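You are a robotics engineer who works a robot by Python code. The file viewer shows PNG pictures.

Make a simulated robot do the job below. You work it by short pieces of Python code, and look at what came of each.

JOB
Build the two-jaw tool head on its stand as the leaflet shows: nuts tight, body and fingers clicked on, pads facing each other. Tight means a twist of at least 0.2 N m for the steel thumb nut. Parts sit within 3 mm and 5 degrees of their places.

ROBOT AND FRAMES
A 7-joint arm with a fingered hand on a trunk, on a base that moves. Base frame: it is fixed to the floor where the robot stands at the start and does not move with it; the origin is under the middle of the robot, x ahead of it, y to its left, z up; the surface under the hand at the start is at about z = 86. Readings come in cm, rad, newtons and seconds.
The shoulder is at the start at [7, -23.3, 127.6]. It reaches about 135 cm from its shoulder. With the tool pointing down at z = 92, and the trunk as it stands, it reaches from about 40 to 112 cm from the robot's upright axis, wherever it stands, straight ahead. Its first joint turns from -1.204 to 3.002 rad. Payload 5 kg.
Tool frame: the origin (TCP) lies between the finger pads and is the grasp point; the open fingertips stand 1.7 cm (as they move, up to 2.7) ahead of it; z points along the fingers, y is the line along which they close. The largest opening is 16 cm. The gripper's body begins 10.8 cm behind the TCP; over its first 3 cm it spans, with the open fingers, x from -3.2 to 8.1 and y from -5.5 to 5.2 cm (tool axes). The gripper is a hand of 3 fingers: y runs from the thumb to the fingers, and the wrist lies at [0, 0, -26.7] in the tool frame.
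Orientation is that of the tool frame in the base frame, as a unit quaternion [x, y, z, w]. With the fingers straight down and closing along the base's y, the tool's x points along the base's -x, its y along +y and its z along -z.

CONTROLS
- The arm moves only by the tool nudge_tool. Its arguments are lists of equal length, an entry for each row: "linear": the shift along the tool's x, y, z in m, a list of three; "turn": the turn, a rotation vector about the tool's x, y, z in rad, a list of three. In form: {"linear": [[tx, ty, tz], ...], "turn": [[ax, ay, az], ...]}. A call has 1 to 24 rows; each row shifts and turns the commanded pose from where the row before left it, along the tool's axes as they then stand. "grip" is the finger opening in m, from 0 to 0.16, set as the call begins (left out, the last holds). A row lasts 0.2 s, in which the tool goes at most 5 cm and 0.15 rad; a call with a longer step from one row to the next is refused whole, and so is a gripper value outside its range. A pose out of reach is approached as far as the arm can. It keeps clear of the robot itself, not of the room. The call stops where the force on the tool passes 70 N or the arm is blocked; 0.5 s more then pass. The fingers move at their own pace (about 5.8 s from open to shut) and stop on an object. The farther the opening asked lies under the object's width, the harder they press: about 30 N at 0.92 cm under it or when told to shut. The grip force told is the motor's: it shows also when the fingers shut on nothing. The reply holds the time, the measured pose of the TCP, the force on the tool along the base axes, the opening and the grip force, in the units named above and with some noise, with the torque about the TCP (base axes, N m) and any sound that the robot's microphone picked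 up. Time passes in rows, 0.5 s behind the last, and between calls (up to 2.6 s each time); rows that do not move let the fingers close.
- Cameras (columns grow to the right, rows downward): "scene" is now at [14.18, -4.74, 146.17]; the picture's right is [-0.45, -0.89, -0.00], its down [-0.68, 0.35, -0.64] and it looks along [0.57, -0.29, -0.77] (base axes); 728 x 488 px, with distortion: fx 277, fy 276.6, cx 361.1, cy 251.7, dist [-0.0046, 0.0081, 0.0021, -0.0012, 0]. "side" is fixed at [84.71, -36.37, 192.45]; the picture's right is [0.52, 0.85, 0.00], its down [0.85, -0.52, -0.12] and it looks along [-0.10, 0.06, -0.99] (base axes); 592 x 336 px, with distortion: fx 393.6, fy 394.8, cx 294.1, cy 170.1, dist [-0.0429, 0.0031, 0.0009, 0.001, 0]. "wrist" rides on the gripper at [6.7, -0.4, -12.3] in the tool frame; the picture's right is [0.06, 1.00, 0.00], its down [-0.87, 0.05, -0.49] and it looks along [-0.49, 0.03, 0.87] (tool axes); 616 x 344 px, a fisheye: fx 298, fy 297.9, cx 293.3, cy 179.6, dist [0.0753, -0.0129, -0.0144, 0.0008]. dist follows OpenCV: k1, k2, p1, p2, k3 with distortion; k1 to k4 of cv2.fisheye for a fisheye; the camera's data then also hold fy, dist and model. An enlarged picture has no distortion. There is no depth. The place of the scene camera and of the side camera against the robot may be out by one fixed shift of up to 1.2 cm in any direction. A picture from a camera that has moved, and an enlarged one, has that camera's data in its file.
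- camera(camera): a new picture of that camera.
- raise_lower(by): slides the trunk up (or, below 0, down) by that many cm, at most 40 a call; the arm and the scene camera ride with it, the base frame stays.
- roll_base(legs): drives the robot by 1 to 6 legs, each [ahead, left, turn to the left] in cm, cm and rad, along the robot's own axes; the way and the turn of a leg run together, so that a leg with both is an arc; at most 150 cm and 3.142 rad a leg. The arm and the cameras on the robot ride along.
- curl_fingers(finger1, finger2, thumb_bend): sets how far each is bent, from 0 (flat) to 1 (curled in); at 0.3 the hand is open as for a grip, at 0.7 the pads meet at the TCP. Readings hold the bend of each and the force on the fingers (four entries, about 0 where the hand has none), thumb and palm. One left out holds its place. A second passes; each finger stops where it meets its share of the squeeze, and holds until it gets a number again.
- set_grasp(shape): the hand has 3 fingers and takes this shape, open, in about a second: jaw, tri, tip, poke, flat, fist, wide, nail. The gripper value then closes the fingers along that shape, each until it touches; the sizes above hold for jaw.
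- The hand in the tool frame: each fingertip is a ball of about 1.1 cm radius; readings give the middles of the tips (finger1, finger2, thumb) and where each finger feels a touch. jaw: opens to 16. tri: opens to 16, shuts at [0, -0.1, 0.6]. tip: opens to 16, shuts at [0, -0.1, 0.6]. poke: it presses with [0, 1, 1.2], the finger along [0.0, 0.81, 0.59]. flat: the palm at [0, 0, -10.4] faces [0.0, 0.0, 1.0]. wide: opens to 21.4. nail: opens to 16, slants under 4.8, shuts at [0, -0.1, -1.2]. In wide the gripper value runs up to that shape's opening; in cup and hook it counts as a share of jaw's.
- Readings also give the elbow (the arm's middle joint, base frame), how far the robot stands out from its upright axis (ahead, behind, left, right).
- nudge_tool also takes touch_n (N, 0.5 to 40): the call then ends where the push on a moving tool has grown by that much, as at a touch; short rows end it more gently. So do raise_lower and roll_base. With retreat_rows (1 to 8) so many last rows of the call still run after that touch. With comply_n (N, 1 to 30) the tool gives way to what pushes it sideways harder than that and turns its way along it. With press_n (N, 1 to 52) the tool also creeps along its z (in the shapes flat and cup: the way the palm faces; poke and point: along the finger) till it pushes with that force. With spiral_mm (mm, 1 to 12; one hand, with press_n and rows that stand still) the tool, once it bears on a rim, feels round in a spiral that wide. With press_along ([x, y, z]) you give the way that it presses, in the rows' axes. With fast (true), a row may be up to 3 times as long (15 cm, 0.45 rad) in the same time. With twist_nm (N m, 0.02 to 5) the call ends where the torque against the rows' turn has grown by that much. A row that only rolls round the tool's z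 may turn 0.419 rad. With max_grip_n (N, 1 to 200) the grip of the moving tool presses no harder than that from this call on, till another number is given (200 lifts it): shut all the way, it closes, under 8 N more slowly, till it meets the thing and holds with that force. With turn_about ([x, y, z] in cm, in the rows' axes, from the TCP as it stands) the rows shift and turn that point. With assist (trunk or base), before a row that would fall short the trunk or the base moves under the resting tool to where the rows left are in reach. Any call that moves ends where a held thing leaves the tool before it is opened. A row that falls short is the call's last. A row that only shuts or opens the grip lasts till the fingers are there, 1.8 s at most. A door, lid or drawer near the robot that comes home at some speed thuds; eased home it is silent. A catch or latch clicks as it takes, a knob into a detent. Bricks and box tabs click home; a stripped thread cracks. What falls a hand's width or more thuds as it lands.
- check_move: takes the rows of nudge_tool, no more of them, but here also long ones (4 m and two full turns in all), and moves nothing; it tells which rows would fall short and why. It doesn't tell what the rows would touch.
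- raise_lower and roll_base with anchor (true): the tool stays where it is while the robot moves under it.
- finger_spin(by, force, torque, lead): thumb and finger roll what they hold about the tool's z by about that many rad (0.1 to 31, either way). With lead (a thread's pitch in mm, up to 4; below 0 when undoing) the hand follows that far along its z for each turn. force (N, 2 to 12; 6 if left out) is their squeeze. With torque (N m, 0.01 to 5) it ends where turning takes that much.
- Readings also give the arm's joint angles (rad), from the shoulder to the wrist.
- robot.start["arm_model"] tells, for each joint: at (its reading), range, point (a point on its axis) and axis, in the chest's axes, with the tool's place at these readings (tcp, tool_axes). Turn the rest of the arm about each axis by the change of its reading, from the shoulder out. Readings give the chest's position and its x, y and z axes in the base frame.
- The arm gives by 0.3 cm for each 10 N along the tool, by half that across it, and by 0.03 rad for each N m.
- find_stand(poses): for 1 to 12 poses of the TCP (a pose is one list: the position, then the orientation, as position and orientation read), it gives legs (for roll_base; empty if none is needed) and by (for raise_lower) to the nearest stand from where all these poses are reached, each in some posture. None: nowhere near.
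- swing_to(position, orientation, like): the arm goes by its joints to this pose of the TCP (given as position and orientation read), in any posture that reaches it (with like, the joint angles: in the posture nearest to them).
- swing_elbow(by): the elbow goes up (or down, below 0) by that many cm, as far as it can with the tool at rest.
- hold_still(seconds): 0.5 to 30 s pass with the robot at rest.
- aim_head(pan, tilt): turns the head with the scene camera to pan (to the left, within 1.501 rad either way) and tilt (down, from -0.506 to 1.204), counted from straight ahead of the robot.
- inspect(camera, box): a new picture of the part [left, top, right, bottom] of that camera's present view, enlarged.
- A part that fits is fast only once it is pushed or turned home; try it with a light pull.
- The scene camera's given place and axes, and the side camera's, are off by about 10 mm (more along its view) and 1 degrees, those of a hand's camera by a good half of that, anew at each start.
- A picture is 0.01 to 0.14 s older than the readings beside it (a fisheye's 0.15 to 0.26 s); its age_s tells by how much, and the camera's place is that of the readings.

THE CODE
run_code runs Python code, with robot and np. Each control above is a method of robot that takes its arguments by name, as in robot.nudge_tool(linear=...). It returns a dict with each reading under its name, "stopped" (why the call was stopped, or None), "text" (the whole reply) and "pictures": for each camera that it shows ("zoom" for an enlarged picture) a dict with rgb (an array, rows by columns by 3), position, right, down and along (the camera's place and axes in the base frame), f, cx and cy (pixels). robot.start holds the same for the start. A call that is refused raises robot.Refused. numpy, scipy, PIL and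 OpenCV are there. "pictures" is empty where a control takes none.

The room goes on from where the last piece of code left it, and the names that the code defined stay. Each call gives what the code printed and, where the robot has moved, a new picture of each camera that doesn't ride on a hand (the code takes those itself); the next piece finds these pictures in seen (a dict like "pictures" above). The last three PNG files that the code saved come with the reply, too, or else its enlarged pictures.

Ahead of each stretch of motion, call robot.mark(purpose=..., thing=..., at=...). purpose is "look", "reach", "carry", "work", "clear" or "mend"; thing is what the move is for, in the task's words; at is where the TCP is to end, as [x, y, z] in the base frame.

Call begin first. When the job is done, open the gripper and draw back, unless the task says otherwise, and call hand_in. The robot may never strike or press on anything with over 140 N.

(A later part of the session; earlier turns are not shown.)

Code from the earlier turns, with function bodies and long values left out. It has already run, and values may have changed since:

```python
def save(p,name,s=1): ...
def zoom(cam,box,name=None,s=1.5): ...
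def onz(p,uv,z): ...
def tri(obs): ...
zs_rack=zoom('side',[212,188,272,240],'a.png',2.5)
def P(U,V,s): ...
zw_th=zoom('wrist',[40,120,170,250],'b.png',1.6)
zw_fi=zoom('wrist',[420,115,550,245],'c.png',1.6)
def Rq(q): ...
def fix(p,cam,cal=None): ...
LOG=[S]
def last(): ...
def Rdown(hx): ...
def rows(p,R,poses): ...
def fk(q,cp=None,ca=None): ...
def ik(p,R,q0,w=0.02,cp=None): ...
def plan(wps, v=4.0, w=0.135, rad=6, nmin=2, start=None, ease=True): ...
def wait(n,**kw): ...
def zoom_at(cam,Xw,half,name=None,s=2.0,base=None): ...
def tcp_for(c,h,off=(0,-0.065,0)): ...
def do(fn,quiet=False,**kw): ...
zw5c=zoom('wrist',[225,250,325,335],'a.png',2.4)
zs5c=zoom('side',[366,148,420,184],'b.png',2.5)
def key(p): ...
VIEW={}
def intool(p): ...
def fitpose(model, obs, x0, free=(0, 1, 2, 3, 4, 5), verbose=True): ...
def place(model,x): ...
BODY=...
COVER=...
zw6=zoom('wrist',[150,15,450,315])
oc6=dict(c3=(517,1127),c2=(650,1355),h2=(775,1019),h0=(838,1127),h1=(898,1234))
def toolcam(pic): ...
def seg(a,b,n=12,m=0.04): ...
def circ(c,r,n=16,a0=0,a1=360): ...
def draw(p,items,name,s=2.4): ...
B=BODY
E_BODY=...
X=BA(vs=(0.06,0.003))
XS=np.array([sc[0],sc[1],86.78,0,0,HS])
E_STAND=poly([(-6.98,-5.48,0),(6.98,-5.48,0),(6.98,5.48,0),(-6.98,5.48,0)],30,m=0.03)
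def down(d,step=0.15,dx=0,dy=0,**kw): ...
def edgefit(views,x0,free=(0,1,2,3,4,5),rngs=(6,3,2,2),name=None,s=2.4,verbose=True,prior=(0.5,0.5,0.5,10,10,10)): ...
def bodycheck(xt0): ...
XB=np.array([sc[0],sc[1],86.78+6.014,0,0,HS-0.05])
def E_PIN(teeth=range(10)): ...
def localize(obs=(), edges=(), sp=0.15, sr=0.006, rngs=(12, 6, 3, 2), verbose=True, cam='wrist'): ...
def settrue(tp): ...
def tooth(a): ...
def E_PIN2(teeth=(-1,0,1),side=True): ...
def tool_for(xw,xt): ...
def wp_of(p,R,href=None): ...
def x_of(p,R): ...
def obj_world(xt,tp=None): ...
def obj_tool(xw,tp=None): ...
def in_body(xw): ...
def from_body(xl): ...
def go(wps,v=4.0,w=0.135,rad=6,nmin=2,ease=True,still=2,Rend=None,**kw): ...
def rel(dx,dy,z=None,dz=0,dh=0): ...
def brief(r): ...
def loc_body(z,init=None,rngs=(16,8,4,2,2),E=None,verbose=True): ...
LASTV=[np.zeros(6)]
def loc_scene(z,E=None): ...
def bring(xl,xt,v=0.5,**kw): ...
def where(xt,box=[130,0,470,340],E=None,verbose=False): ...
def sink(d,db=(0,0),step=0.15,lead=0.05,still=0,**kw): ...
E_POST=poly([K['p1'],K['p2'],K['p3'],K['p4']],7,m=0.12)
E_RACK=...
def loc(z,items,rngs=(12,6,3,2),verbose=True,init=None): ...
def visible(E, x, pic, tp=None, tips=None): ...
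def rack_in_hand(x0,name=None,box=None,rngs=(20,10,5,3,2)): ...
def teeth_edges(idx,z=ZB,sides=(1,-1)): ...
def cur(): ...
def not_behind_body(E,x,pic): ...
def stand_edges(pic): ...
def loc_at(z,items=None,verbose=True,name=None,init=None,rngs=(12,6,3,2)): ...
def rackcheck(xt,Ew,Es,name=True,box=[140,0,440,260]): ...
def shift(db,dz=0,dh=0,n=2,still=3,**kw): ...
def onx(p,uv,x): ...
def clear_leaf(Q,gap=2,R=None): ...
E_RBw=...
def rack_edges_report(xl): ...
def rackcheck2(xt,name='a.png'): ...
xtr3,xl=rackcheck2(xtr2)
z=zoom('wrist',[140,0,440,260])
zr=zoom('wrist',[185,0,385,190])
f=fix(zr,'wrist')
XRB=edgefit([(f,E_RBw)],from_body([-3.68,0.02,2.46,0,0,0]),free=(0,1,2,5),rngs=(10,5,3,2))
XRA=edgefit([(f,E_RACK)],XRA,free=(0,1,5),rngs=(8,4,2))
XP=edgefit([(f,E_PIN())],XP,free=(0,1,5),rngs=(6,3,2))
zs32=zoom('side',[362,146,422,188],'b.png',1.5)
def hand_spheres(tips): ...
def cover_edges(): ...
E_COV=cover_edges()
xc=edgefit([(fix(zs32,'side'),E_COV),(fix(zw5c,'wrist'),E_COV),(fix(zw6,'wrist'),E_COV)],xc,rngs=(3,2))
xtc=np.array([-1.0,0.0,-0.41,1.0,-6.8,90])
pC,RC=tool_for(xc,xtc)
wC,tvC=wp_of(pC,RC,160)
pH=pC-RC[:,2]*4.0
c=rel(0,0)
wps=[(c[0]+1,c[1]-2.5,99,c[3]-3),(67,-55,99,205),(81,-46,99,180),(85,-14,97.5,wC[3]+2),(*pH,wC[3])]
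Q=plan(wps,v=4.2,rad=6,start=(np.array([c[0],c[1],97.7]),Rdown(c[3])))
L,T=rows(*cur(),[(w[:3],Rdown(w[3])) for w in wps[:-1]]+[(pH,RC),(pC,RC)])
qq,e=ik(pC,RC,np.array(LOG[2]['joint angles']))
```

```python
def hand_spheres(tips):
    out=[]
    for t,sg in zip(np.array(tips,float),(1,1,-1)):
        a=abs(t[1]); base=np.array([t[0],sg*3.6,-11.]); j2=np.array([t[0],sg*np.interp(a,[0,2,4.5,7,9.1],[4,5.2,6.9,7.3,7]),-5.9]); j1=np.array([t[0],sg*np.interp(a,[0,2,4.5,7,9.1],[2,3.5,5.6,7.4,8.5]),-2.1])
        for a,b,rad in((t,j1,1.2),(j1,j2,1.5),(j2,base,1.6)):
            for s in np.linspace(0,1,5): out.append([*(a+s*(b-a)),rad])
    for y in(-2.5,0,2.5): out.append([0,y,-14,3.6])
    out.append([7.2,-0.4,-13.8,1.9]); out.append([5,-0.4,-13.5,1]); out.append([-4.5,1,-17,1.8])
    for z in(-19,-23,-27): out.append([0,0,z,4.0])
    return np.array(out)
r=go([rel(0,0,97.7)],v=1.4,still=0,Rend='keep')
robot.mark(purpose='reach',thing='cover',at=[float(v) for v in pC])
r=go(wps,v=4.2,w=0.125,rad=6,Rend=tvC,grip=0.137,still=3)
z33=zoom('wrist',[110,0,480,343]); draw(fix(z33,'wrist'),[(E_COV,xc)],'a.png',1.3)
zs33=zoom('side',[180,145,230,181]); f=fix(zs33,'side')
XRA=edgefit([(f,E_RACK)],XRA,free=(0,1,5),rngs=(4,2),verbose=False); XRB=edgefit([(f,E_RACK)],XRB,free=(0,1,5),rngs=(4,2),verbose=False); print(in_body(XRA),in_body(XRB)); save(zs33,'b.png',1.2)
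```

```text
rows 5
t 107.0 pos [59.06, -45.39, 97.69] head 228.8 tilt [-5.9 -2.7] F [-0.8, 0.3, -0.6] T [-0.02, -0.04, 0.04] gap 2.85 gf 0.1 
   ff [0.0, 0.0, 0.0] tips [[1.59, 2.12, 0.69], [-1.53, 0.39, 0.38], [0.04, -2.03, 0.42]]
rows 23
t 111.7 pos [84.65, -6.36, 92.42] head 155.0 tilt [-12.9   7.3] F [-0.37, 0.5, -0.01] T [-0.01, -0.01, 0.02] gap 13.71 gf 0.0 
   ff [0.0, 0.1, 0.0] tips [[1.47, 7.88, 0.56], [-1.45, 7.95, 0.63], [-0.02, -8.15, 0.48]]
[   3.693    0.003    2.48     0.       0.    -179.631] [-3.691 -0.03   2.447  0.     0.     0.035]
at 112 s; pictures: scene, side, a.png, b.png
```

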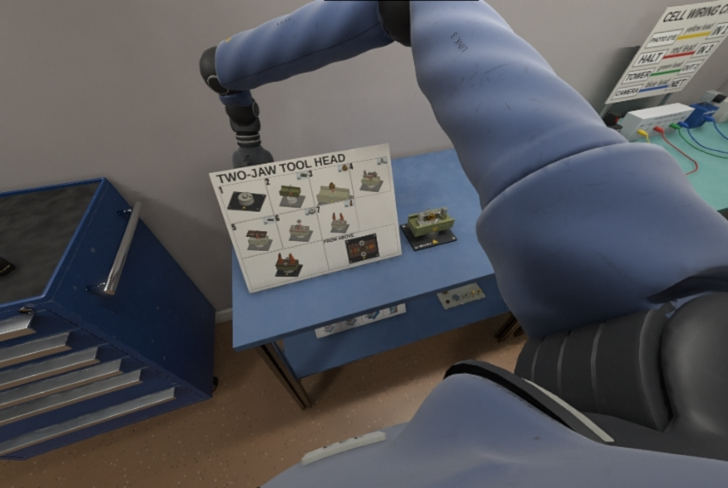

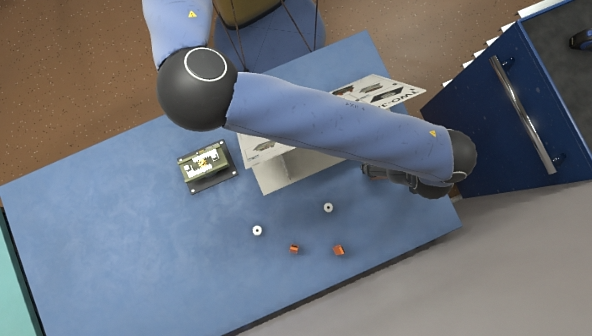

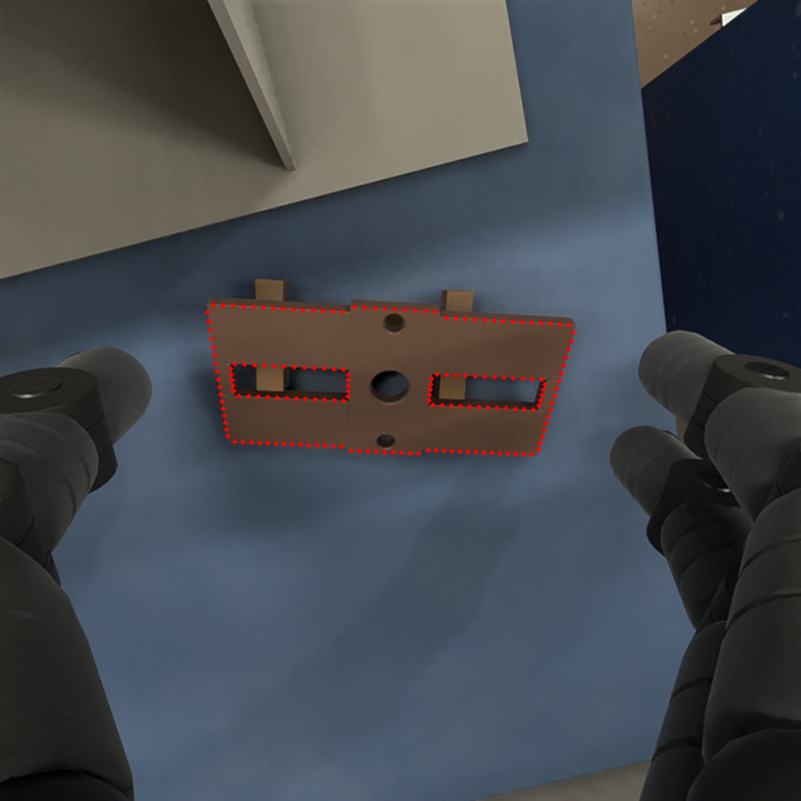

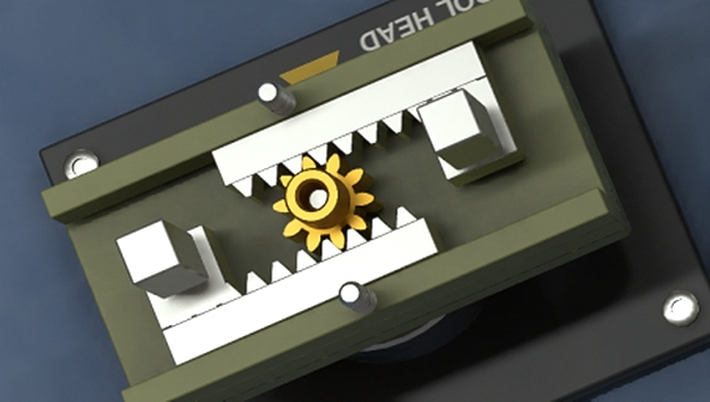

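```python
loc(z33,[(E_COV,xc)],init=np.zeros(6),rngs=(4,3,2))
xtc=np.array([-0.95,0.06,-0.30,0.8,-6.8,90])
pC,RC=tool_for(xc,xtc); wC,tvC=wp_of(pC,RC,160)
r=go([wC],v=1.0,Rend=tvC,still=3)
z34=zoom('wrist',[110,0,480,343]); loc(z34,[(E_COV,xc)],rngs=(6,3,2)); xt=obj_tool(xc); print(xt); draw(fix(z34,'wrist'),[(E_COV,xc)],'a.png',1.3)
```

```text
view [ 0.183 -0.16   0.026] [0.444 0.567 0.04 ] sd [0.048 0.061 0.018 0.171 0.147 0.049] inl 176 / 176
true tcp [84.697 -6.411 92.41 ] head 155.08 tilt [-13.467   7.722]
rows 10
t 113.8 pos [84.03, -6.06, 88.34] head 154.8 tilt [-12.8   6.9] F [-0.28, 0.13, 0.21] T [0.0, 0.01, 0.01] gap 13.71 gf 0.0 
   ff [0.0, 0.1, 0.0] tips [[1.47, 7.88, 0.56], [-1.45, 7.95, 0.63], [-0.02, -8.15, 0.48]]
view [ 0.195 -0.074 -0.014] [0.426 0.518 0.139] sd [0.027 0.036 0.013 0.12  0.105 0.047] inl 173 / 176
true tcp [84.102 -6.024 88.291] head 155.02 tilt [-13.285   7.317]
[-0.943  0.123 -0.258  0.973 -6.608 89.918]
at 114 s; pictures: scene, side, a.png
```

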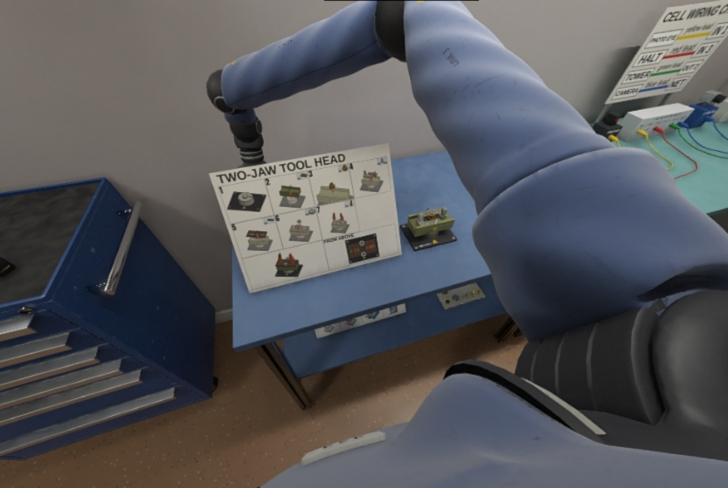

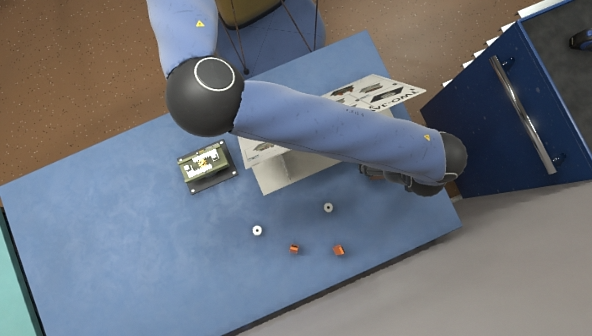

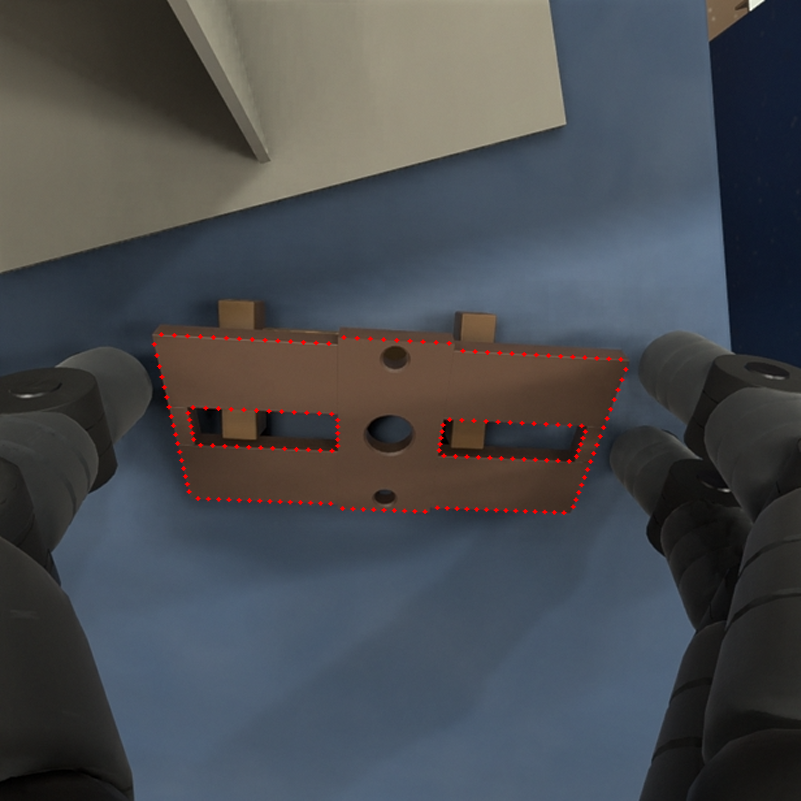

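```python
CBOX=[130,40,460,330]
def cover_in_hand(x0,name=None):
    z=zoom('wrist',CBOX); return edgefit([(toolcam(z),E_COV)],x0,rngs=(10,5,3,2),name=name,s=1.2)
r=wait(5,grip=0.1172,max_grip_n=200)
xt1=cover_in_hand(xt)
assert min(last()['finger forces'][i] for i in (0,1,4))>1
robot.mark(purpose='carry',thing='cover',at=[57.0,-49.2,93.7])
r=go([rel(0,0,dz=0.7)],v=0.4,Rend='keep',still=4)
xt2=cover_in_hand(xt1,'a.png')
```

```text
t 116.1 pos [84.03, -6.07, 88.32] head 154.8 tilt [-12.8   6.9] F [-0.06, 0.01, 0.24] T [-0.01, -0.03, -0.01] gap 11.73 gf 1.5 
   ff [1.6, 1.4, 3.0] tips [[1.55, 6.9, 0.58], [-1.57, 6.83, 0.64], [-0.04, -7.33, 0.57]]
    {'touch': [[1.52, 6.0, 0.65], [-1.55, 6.06, 0.57], [-0.06, -6.4, 0.31]]}
pose [-0.952  0.291 -0.239  0.895 -6.562 89.919] sd [0.005 0.006 0.007 0.105 0.086 0.077] inl 168 / 176
rows 8
t 118.1 pos [83.96, -6.08, 88.94] head 154.8 tilt [-12.8   6.9] F [0.21, -0.14, -0.55] T [0.0, 0.01, -0.02] gap 11.79 gf 3.8 
   ff [2.0, 2.0, 4.3] tips [[1.55, 6.9, 0.58], [-1.57, 6.83, 0.64], [-0.04, -7.33, 0.57]]
    {'touch': [[1.5, 5.95, 0.58], [-1.49, 5.97, 0.67], [0.04, -6.37, 0.24]]}
pose [-0.954  0.279 -0.281  0.623 -5.774 89.906] sd [0.005 0.005 0.007 0.105 0.091 0.077] inl 167 / 176
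at 118 s; pictures: scene, side, a.png
```

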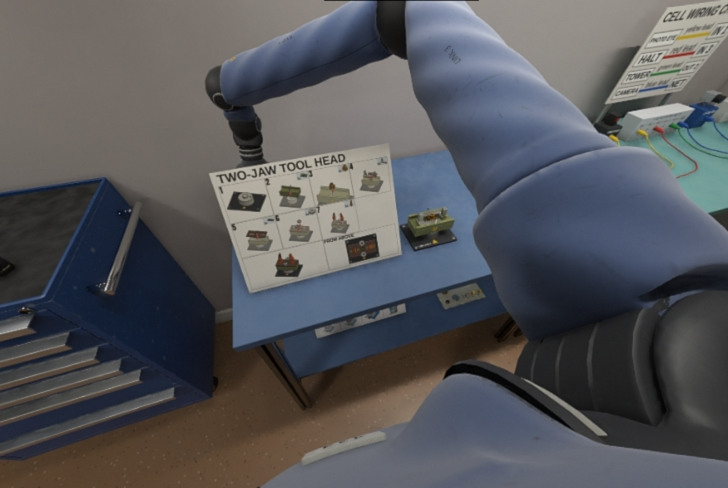

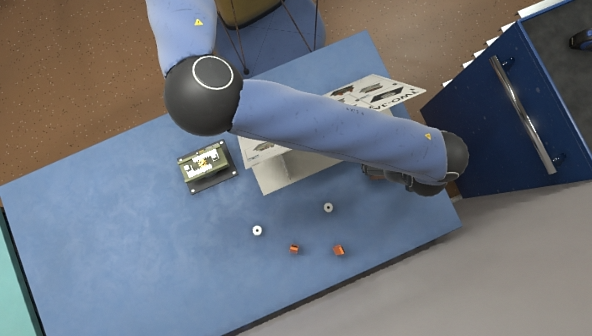

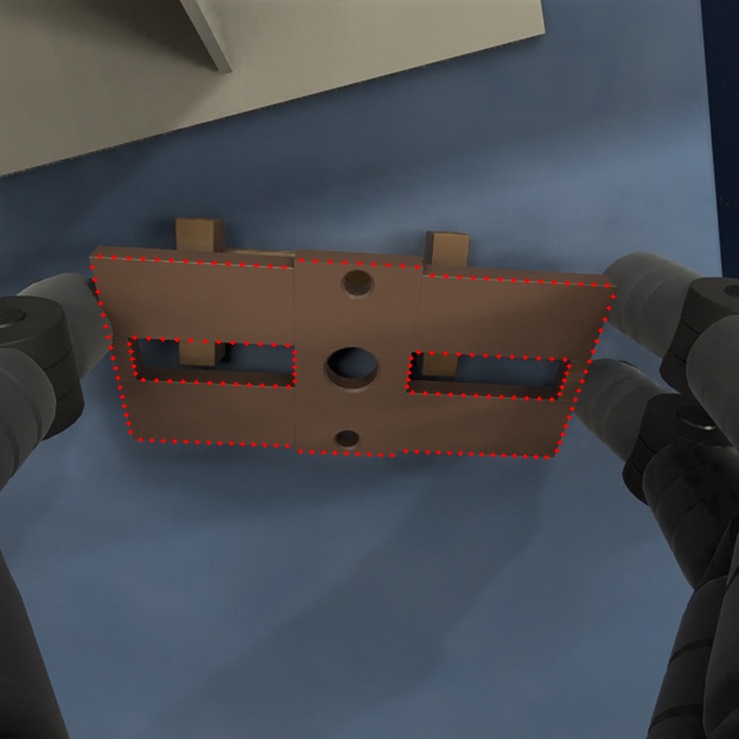

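```python
r=go([rel(0,0,dz=1.0)],v=0.5,Rend='keep',still=2,grip=0.1138)
xt3=cover_in_hand(xt2)
assert abs(xt3[2]-xt2[2])<0.08 and not r['stopped']
p,R=tool_for(from_body([0,0,2.47+0.6+0.6,0,0,0]),xt3); wp,tv=wp_of(p,R,170); print(wp,np.degrees(tv))
c=rel(0,0); wp=(wp[0]-0.15,*wp[1:])
wps=[(c[0]+1,c[1]-1,98,c[3]+1),(82,-52,98.5,166),(66,-56,98.5,171),(wp[0],wp[1]-0.5,98.3,wp[3]),wp]
Q=plan(wps,v=4.2,rad=6); print(len(Q),clear_leaf(Q,12),clear_leaf(np.array(wp)-[0,0,3,0],12,R),clear_leaf(np.array(wp)-[0,0,3,0],13.5,R))
r=go(wps,v=4.2,rad=6,Rend=tv,still=2)
z=zoom('wrist',[110,0,480,343]); xt4=cover_in_hand(xt3)
VIEW[key(z)]=np.array([0.25,0,0,0,0,0]); draw(fix(z,'wrist'),[(E_BODY,XB),(E_STAND,XS),(E_POST,XRA),(E_POST,XRB)],'a.png',1.4)
zc=zoom_at('scene',(58,-49.3,93),(36,24),'b.png',1.2)
```

```text
rows 7
t 119.6 pos [83.99, -6.23, 89.94] head 154.8 tilt [-12.8   6.9] F [-0.36, 0.25, -0.66] T [0.01, 0.01, -0.02] gap 11.67 gf 10.1 
   ff [5.3, 5.3, 10.6] tips [[1.55, 6.9, 0.58], [-1.51, 6.95, 0.69], [-0.02, -7.32, 0.47]]
    {'touch': [[1.5, 5.98, 0.58], [-1.52, 5.97, 0.64], [0.01, -6.46, 0.25]]}
pose [-0.963  0.237 -0.303  0.684 -7.341 89.95 ] sd [0.005 0.006 0.008 0.104 0.094 0.079] inl 161 / 176
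(np.float64(57.035307503970046), np.float64(-48.92548964895449), np.float64(96.64446607215187), np.float64(172.00084726968507)) [-0.344 -7.365 -0.   ]
21 [ 5.2  4.1  3.1  3.2  3.5  3.8  4.   4.3  4.6  4.9  5.2  6.7  8.9 10.4  9.5  7.9  6.6  5.1  3.5  2.5  2. ] [1.9] [1.5]
rows 23
t 124.5 pos [57.08, -49.05, 97.17] head 172.2 tilt [ 7.3 -0.6] F [0.38, 0.7, -0.63] T [-0.03, 0.0, -0.01] gap 11.67 gf 10.1 
   ff [5.2, 5.3, 10.6] tips [[1.55, 6.9, 0.58], [-1.51, 6.95, 0.69], [-0.02, -7.32, 0.47]]
    {'touch': [[1.5, 6.01, 0.62], [-1.51, 6.02, 0.53], [-0.06, -6.42, 0.25]]}
pose [-0.968  0.231 -0.29   0.886 -7.475 89.886] sd [0.005 0.007 0.008 0.108 0.089 0.079] inl 167 / 176
at 124 s; pictures: scene, side, a.png, b.png
```

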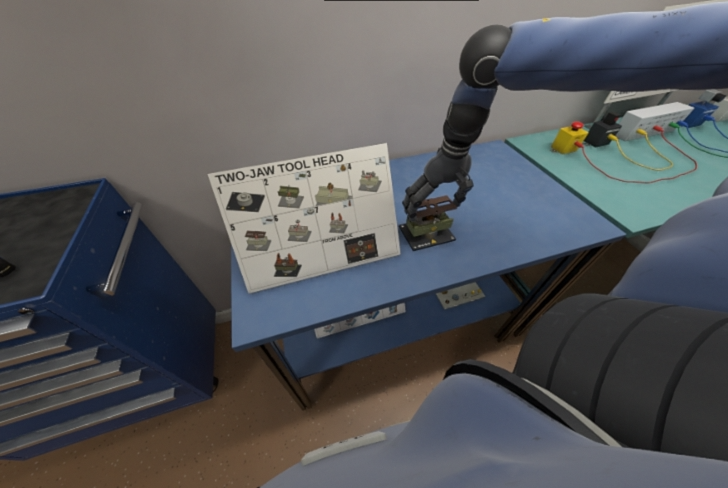

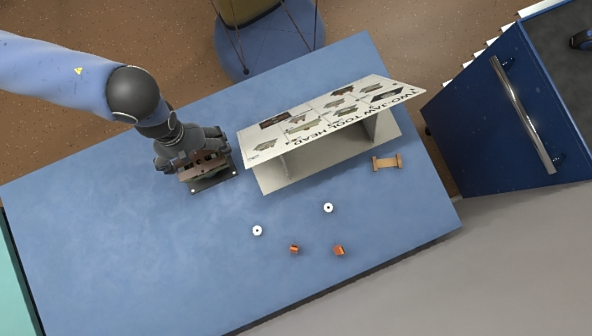

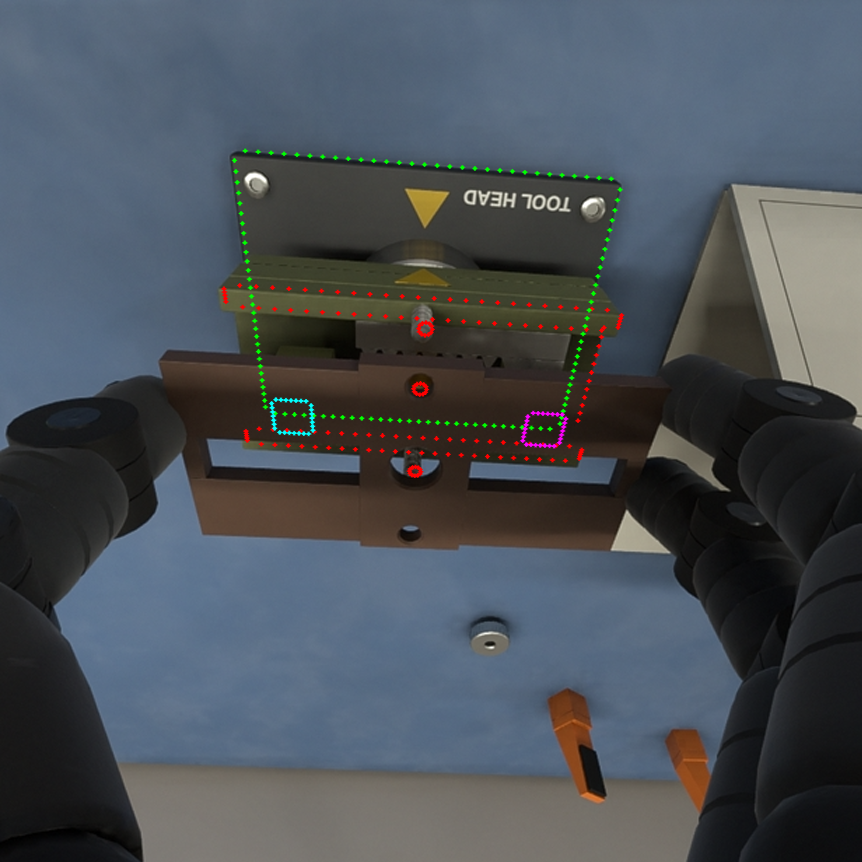

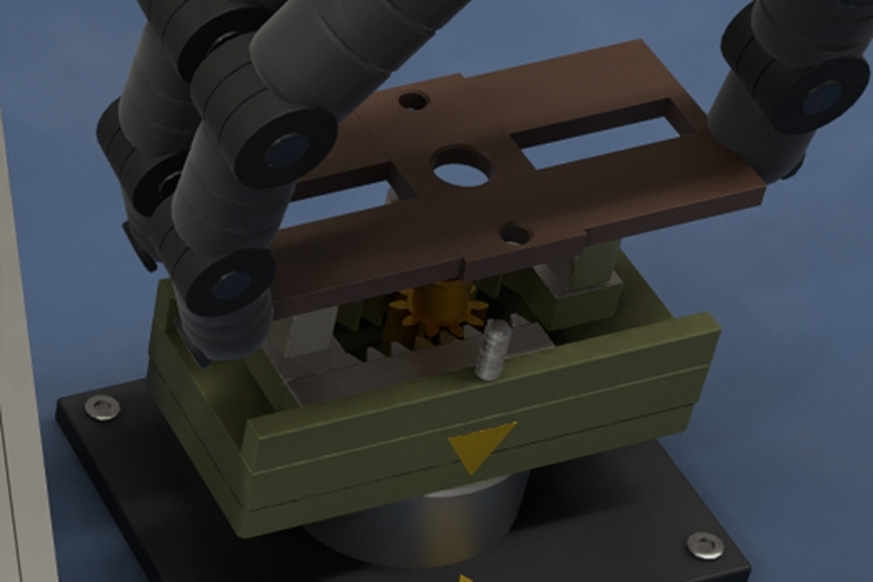

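```python
E_BF=np.vstack([seg(B['bFL'],B['bFR'],30),seg(B['bFLi'],B['bFRi'],30),seg(B['bFL'],B['bFLi'],5,0.2),seg(B['bFR'],B['bFRi'],5,0.2),circ(B['studF'],0.19,10)]+[seg((s*5.99,-2.885,-0.1),(s*5.99,-2.885,-2.1),10) for s in(1,-1)])
E_SF=np.vstack([seg((s*6.98,-5.3,0),(s*6.98,-1.0,0),16) for s in(1,-1)]+[circ((s*6.1,-4.59,0.08),0.45,14) for s in(1,-1)])
E_NUT=np.vstack([circ((0,0,0),1.24,24),circ((0,0,-0.03),0.37,12)])
def cover_check(xt,show=True):
    z=zoom('wrist',[150,10,450,310]); items=[(E_BF,XB),(E_SF,XS)]; loc(z,items,rngs=(8,4,2,2),verbose=True)
    xt=edgefit([(toolcam(z),E_COV)],xt,rngs=(6,3,2),verbose=False); xw=obj_world(xt); print('wrist',in_body(xw))
    zc=zoom_at('scene',(58,-49.3,93),(33,22)); localize(edges=[(zc,E_BF,XB)],rngs=(5,3,2),sp=0.03,sr=0.001,cam='scene',verbose=False)
    zs=zoom('side',[176,142,230,182])
    x2=edgefit([(fix(zc,'scene'),E_COV),(fix(zs,'side'),E_COV)],xw,rngs=(6,3,2),verbose=False); print('scene+side',in_body(x2))
    x3=edgefit([(fix(z,'wrist'),E_COV),(fix(zc,'scene'),E_COV),(fix(zs,'side'),E_COV)],xw,rngs=(6,3,2)); print('all',in_body(x3))
    if show: draw(fix(z,'wrist'),items+[(E_COV,x3)],'a.png',1.1); draw(fix(zs,'side'),[(E_COV,x3)],'b.png',1.3); save(zc,'c.png',1.0)
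    return obj_tool(x3),in_body(x3)
LASTV[0]=np.array([0.2,0,0,0,0,0])
xt5,xl=cover_check(xt4,False)
r=bring([0,0,2.47+0.6+0.25,0,0,0],xt5,still=3)
xt6,xl=cover_check(xt5)
```

```text
view [ 0.456  0.101 -0.182] [-0.039  0.887  0.023] sd [0.03  0.026 0.012 0.063 0.098 0.049] inl 135 / 148
true tcp [ 57.357 -48.954  96.863] head 172.21 tilt [ 6.411 -0.648]
wrist [-0.025  0.323  3.886 -1.038 -0.667  0.111]
scene+side [ 0.025  0.287  4.049 -0.082 -0.213  0.166]
pose [ 58.243 -49.36   96.769  -0.291   1.702 -97.815] sd [0.002 0.003 0.003 0.044 0.061 0.027] inl 305 / 528
all [ 0.027  0.263  3.975 -1.645 -0.527  0.233]
rows 7
t 125.9 pos [56.74, -48.98, 96.34] head 172.1 tilt [ 9.  -0.4] F [-0.07, 0.29, -0.79] T [0.02, 0.04, 0.03] gap 11.67 gf 9.4 
   ff [5.2, 5.3, 10.6] tips [[1.55, 6.9, 0.58], [-1.51, 6.95, 0.69], [-0.02, -7.32, 0.47]]
    {'touch': [[1.51, 6.07, 0.63], [-1.53, 5.93, 0.56], [0.05, -6.43, 0.4]]}
view [ 0.439  0.014 -0.018] [0.154 0.493 0.139] sd [0.029 0.022 0.013 0.053 0.102 0.051] inl 139 / 151
true tcp [ 57.083 -48.915  96.247] head 172.24 tilt [ 8.529 -0.214]
wrist [-0.028  0.051  3.306  1.013  0.059  0.249]
scene+side [-0.009  0.017  3.339  1.485  0.213  0.248]
pose [ 58.007 -49.287  96.133  -0.021  -1.116 -97.755] sd [0.002 0.003 0.003 0.04  0.062 0.033] inl 396 / 528
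all [-0.012  0.018  3.339  1.108  0.135  0.294]
at 126 s; pictures: scene, side, a.png, b.png, c.png
```

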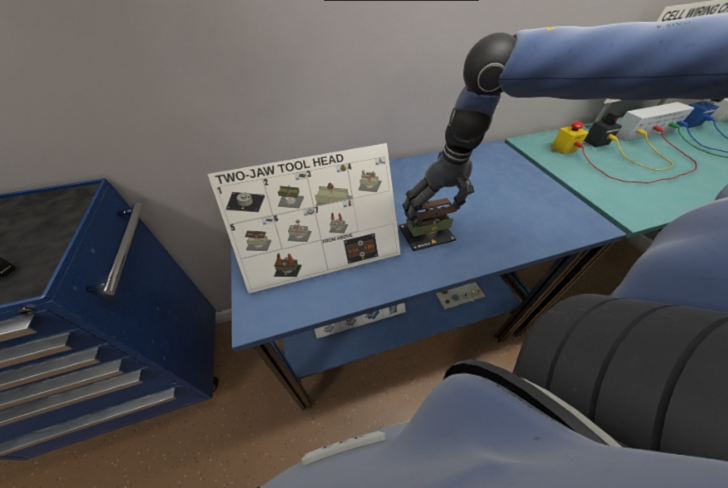

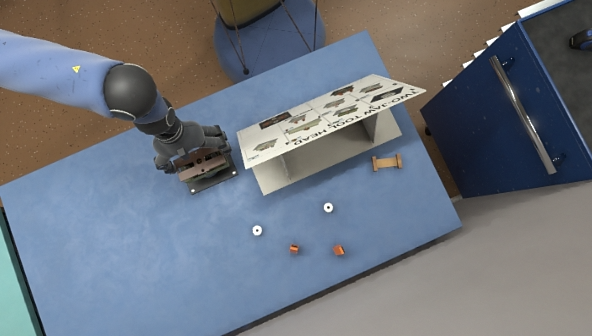

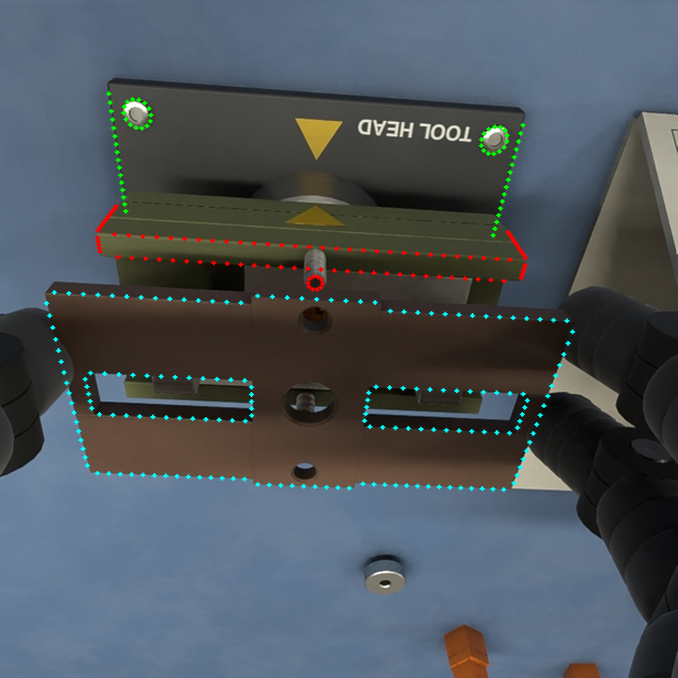

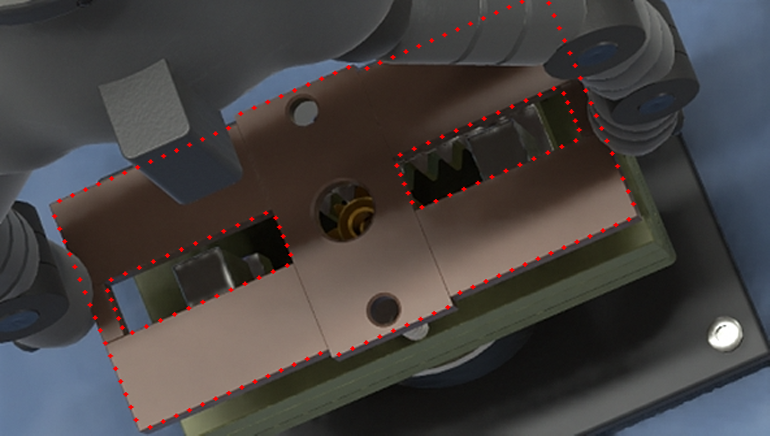

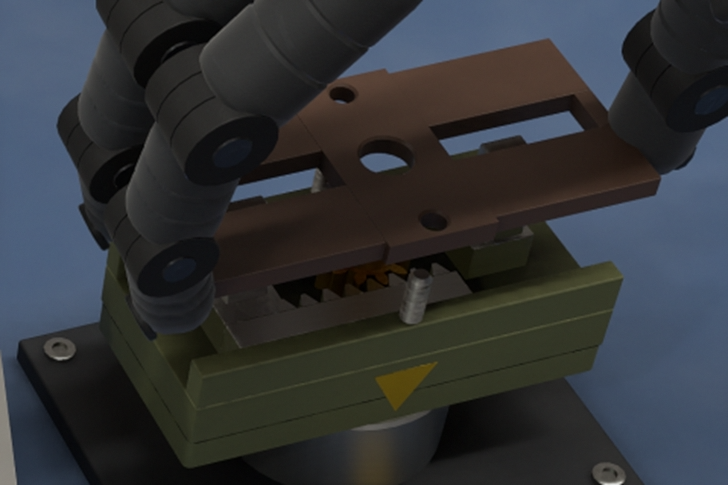

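```python
r=sink(1.0,(0,-0.01),step=0.16,still=3,touch_n=2.5)
xt7,xl=cover_check(xt6,False); zc=zoom_at('scene',(58,-49.3,93),(33,22),'a.png',1.0)
```

```text
t 128.1 pos [56.9, -48.87, 95.26] head 172.1 tilt [ 8.9 -0.4] F [-0.86, -0.08, -0.65] T [-0.01, 0.03, 0.0] gap 11.67 gf 10.0 
   ff [5.2, 5.3, 10.8] tips [[1.55, 6.9, 0.58], [-1.51, 6.95, 0.69], [-0.02, -7.32, 0.47]]
    {'touch': [[1.5, 6.06, 0.62], [-1.53, 5.96, 0.6], [0.02, -6.44, 0.36]]}
view [ 0.342 -0.073  0.062] [0.176 0.547 0.113] sd [0.028 0.028 0.012 0.068 0.103 0.056] inl 126 / 142
true tcp [ 57.135 -48.892  95.24 ] head 172.21 tilt [ 8.362 -0.189]
wrist [-0.06   0.089  2.293  0.731  0.01   0.173]
scene+side [-0.027  0.07   2.306  1.3    0.15   0.257]
pose [ 58.062 -49.267  95.107  -0.022  -0.908 -97.803] sd [0.002 0.003 0.003 0.039 0.061 0.029] inl 377 / 528
all [-0.039  0.07   2.313  0.902  0.106  0.246]
at 128 s; pictures: scene, side, a.png
```

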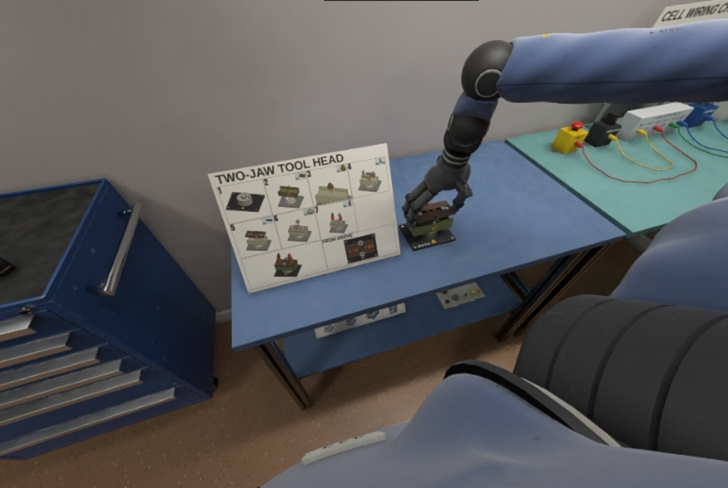

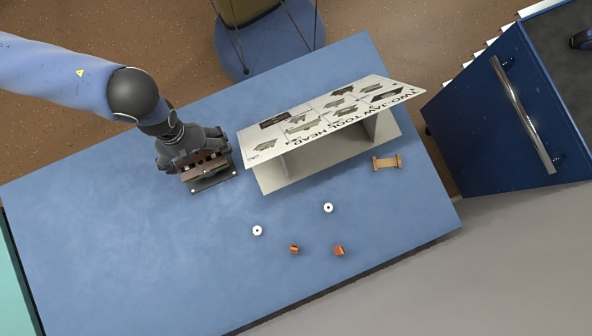

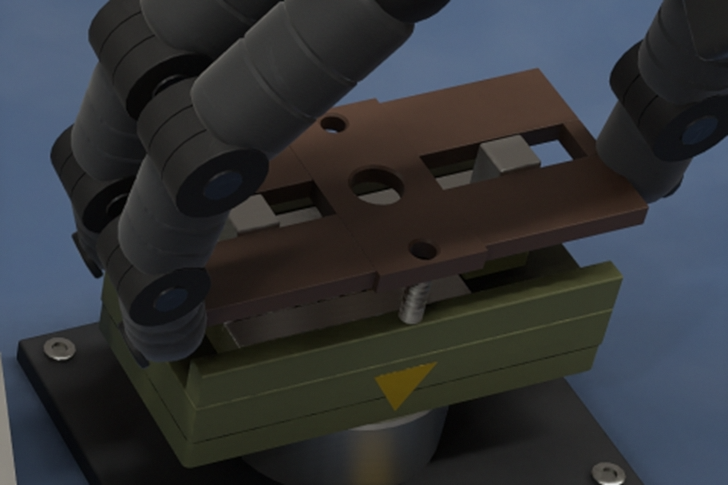

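```python
r=sink(1.95,(0.045,-0.08),step=0.15,still=3,touch_n=3.5)
xt8,xl=cover_check(xt7,False); zc=zoom_at('scene',(58,-49.3,93),(33,22),'a.png',1.0)
```

```text
t 131.7 pos [56.83, -48.82, 93.58] head 172.1 tilt [ 8.9 -0.5] F [0.33, 1.21, 3.79] T [-0.02, 0.03, -0.01] gap 11.67 gf 10.1 STOP stopped in row 16: the force on the tool changed by as much as was asked; the commanded pose now lies on the row's line, as far along as the tool got
   ff [5.4, 5.4, 10.9] tips [[1.55, 6.9, 0.58], [-1.51, 6.95, 0.69], [-0.02, -7.32, 0.47]]
    {'touch': [[1.51, 6.03, 0.56], [-1.49, 5.98, 0.52], [0.04, -6.4, 0.25]]}
view [ 0.287 -0.092 -0.002] [ 0.235  0.418 -0.126] sd [0.021 0.019 0.01  0.048 0.087 0.047] inl 108 / 124
true tcp [ 57.033 -48.884  93.514] head 171.97 tilt [ 8.48 -0.28]
wrist [-0.043 -0.008  0.58  -0.089 -0.033 -0.033]
scene+side [-0.03   0.001  0.589  0.38   0.138  0.167]
pose [ 57.986 -49.267  93.376   0.141  -0.047 -97.921] sd [0.002 0.003 0.003 0.04  0.065 0.029] inl 383 / 528
all [-0.029 -0.005  0.582  0.027  0.147  0.128]
at 132 s; pictures: scene, side, a.png
```

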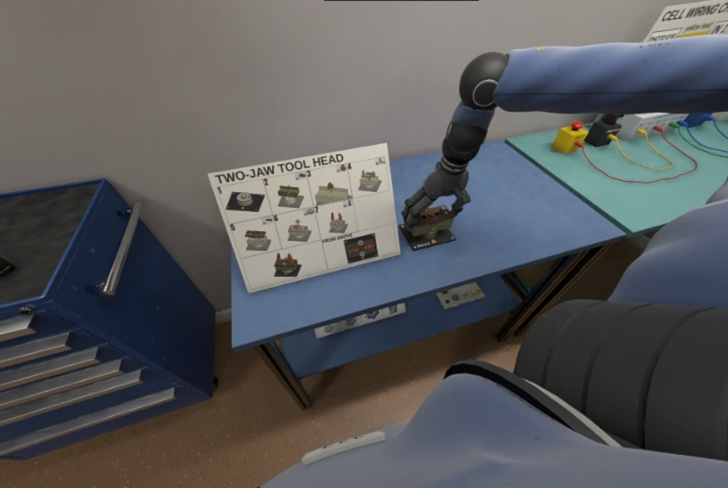

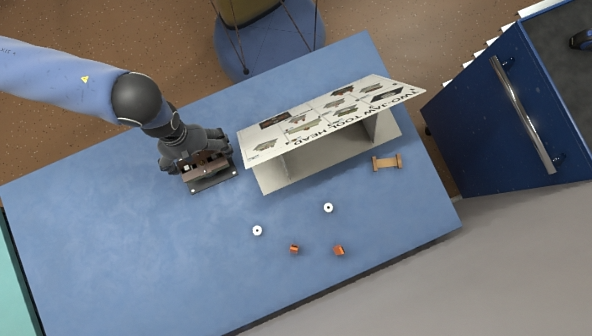

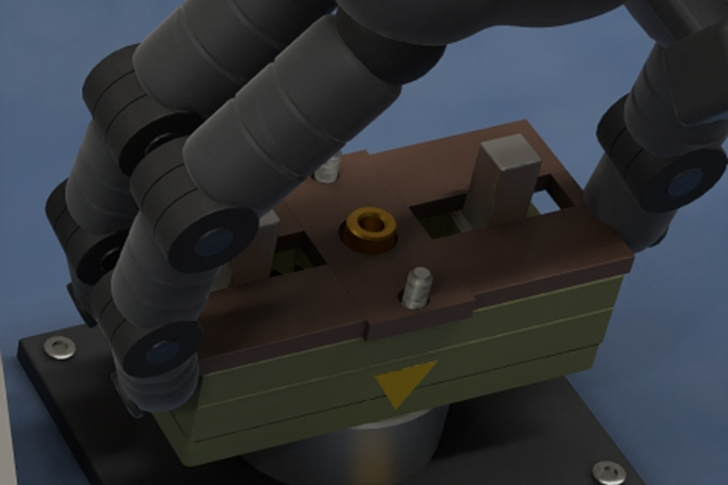

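```python
XC=from_body([-0.029,-0.005,0.585,0,0,0.1])
def release_rise(grip,dz,nstill=3,**kw):
    p,R=cur(); fr=np.array([0.1,0.22,0.3,0.25,0.13]); L=[[0,0,0]]*nstill+[(R.T@np.array([0,0,dz*f])/100).tolist() for f in fr]
    return do('nudge_tool',linear=L,turn=[[0,0,0]]*len(L),grip=grip,**kw)
robot.mark(purpose='clear',thing='cover',at=[56.9,-48.9,97.8])
r=release_rise(0.132,4.3,4)
nA=X['nutA']; nB=X['nutB']; print(nA,nB)
zf=fix(zs_rack,'side'); print('nut r',np.linalg.norm(onz(zf,[P(*u,2.5) for u in [(905,680),(1063,680),(984,600),(984,760),(911,680),(1057,680),(959,680),(1009,680),(964,680),(1004,680)]],nA[2])-nA,axis=1))
robot.mark(purpose='reach',thing='thumb nut',at=[80.2,-46.4,88.1])
tgN=tcp_for((nA[0],nA[1],91.0),300,(0,0.24,0)); c=rel(0,0)
wps=[(66,-54,98.5,205),(tgN[0]-1,tgN[1]-1.5,96,290),tgN]
Q=plan(wps,v=3,w=0.135,rad=4); print(len(Q),[float(clear_leaf(q,max(3.2,13.2-0.5*i))[0]) for i,q in enumerate(Q)])
r=go(wps,v=3,w=0.135,rad=4,grip=0.032,still=3)
z40=zoom('wrist',[200,20,390,210]); xnA=np.array([*nA,0,0,0]); draw(fix(z40,'wrist'),[(E_NUT,xnA)],'a.png',1.0)
zs40=zoom('side',[180,145,230,181],'b.png',1.2); zc40=zoom_at('scene',place(BODY,XB)['studF'],(9,6),'c.png',0.8)
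```

```text
t 134.8 pos [56.68, -48.9, 97.69] head 172.1 tilt [ 9.  -0.4] F [0.6, 0.7, 0.2] T [0.01, 0.0, -0.03] gap 12.94 gf 0.0 
   ff [0.0, 0.0, 0.0] tips [[1.43, 7.6, 0.59], [-1.46, 7.56, 0.54], [0.01, -7.89, 0.34]]
[ 80.046 -46.461  87.404] [ 84.835 -27.036  87.402]
nut r [1.314 1.311 1.312 1.316 1.214 1.211 0.417 0.414 0.334 0.331]
20 [2.0, 2.5, 3.4, 4.4, 5.1, 5.5, 5.7, 5.9, 6.1, 6.3, 6.7, 6.6, 6.5, 6.6, 6.7, 6.9, 7.2, 7.6, 8.0, 8.3]
rows 23
t 139.5 pos [80.16, -46.25, 91.11] head 299.9 tilt [-0.1  0.2] F [0.27, 0.11, -0.43] T [-0.01, 0.01, 0.01] gap 3.19 gf 0.1 
   ff [0.0, 0.1, 0.1] tips [[1.52, 2.62, 0.53], [-1.42, 2.52, 0.61], [0.1, -2.75, 0.53]]
at 140 s; pictures: scene, side, a.png, b.png, c.png
```

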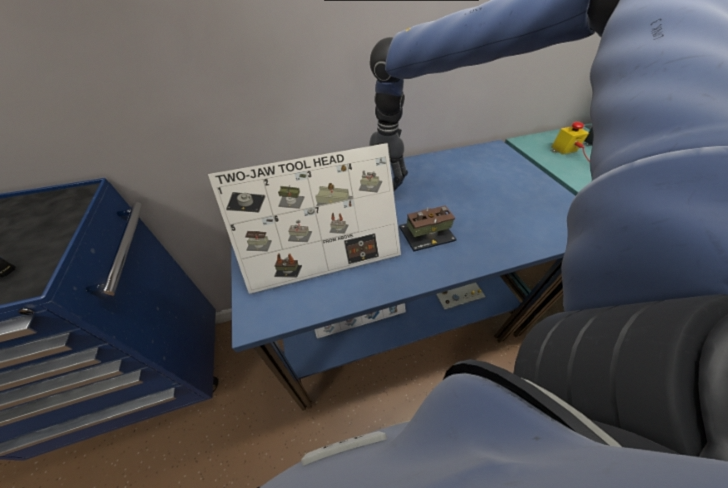

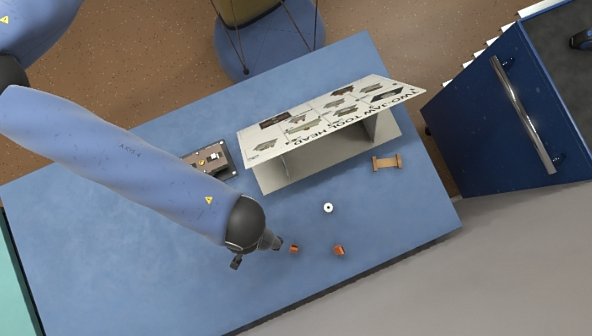

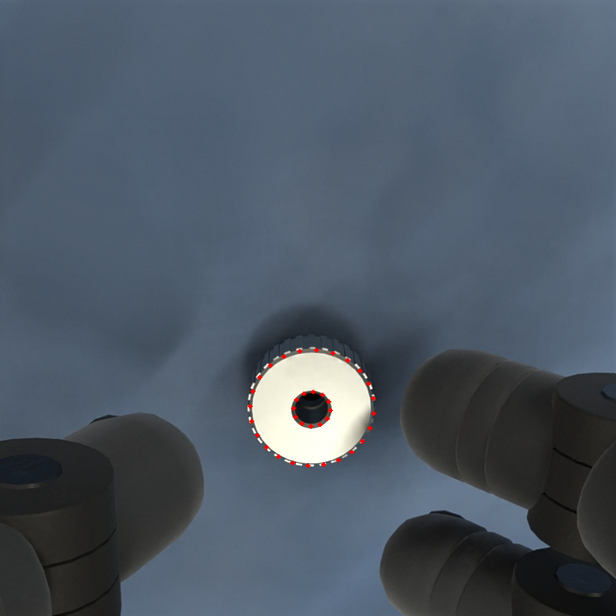

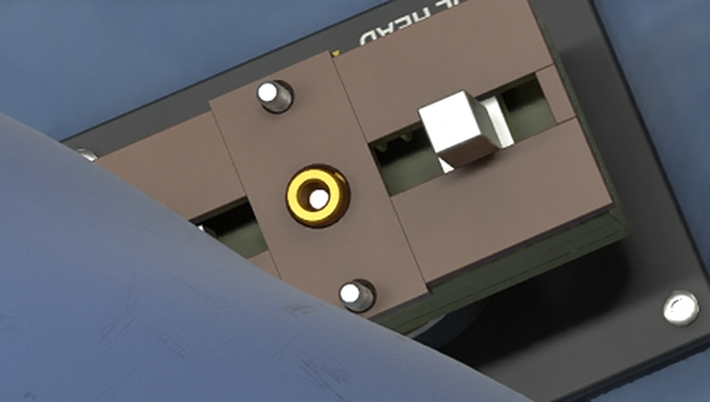

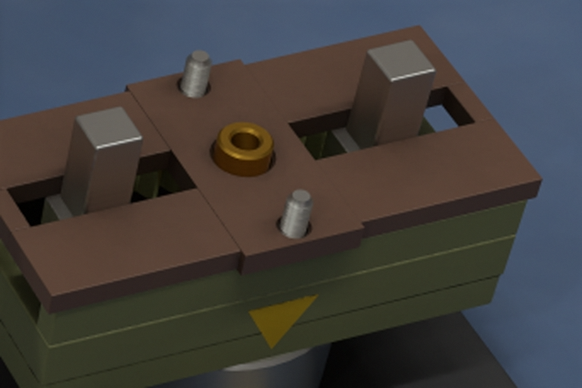

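```python
E_NUT=np.vstack([circ((0,0,0),1.213,32)])
xt=edgefit([(toolcam(z40),E_NUT)],obj_tool(xnA,(np.array(last()['position']),Rq(last()['orientation']))),free=(0,1,2),rngs=(5,3,2))
r=go([rel(xt[0],xt[1]+0.24,dz=-2.6)],v=1.2,still=0)
r=down(1.0,0.15,touch_n=2)
NBOX=[240,115,350,225]
def nut_in_hand(x0,name=None,free=(0,1,2),rngs=(24,12,6,3,2)):
    z=zoom('wrist',NBOX); return z,edgefit([(toolcam(z),E_NUT)],x0,free=free,rngs=rngs,name=name,s=1.0)
z,xt=nut_in_hand([0,-0.24,-0.62,0,0,0],'a.png')
```

```text
pose [-0.003 -0.206 -4.079  0.016 -0.256 60.101] sd [0.011 0.003 0.027] inl 32 / 32
rows 5
t 140.8 pos [80.15, -46.27, 88.57] head 299.8 tilt [0.3 0.1] F [-1.0, -0.4, 0.7] T [-0.01, -0.01, -0.01] gap 3.2 gf 0.2 
   ff [0.0, 0.1, 0.0] tips [[1.52, 2.62, 0.53], [-1.42, 2.52, 0.61], [0.1, -2.75, 0.53]]
t 142.8 pos [80.06, -46.38, 87.91] head 299.8 tilt [-0.  -0.3] F [0.0, -0.2, 0.3] T [0.01, 0.02, 0.02] gap 3.2 gf 0.1 STOP stopped in row 7: the force on the tool changed by as much as was asked; the commanded pose now lies on the row's line, as far along as the tool got
   ff [0.1, 0.2, 0.0] tips [[1.52, 2.62, 0.53], [-1.42, 2.52, 0.61], [0.1, -2.75, 0.53]]
pose [-0.122 -0.256 -0.66   0.     0.     0.   ] sd [0.006 0.002 0.011] inl 32 / 32
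at 143 s; pictures: scene, side, a.png
```

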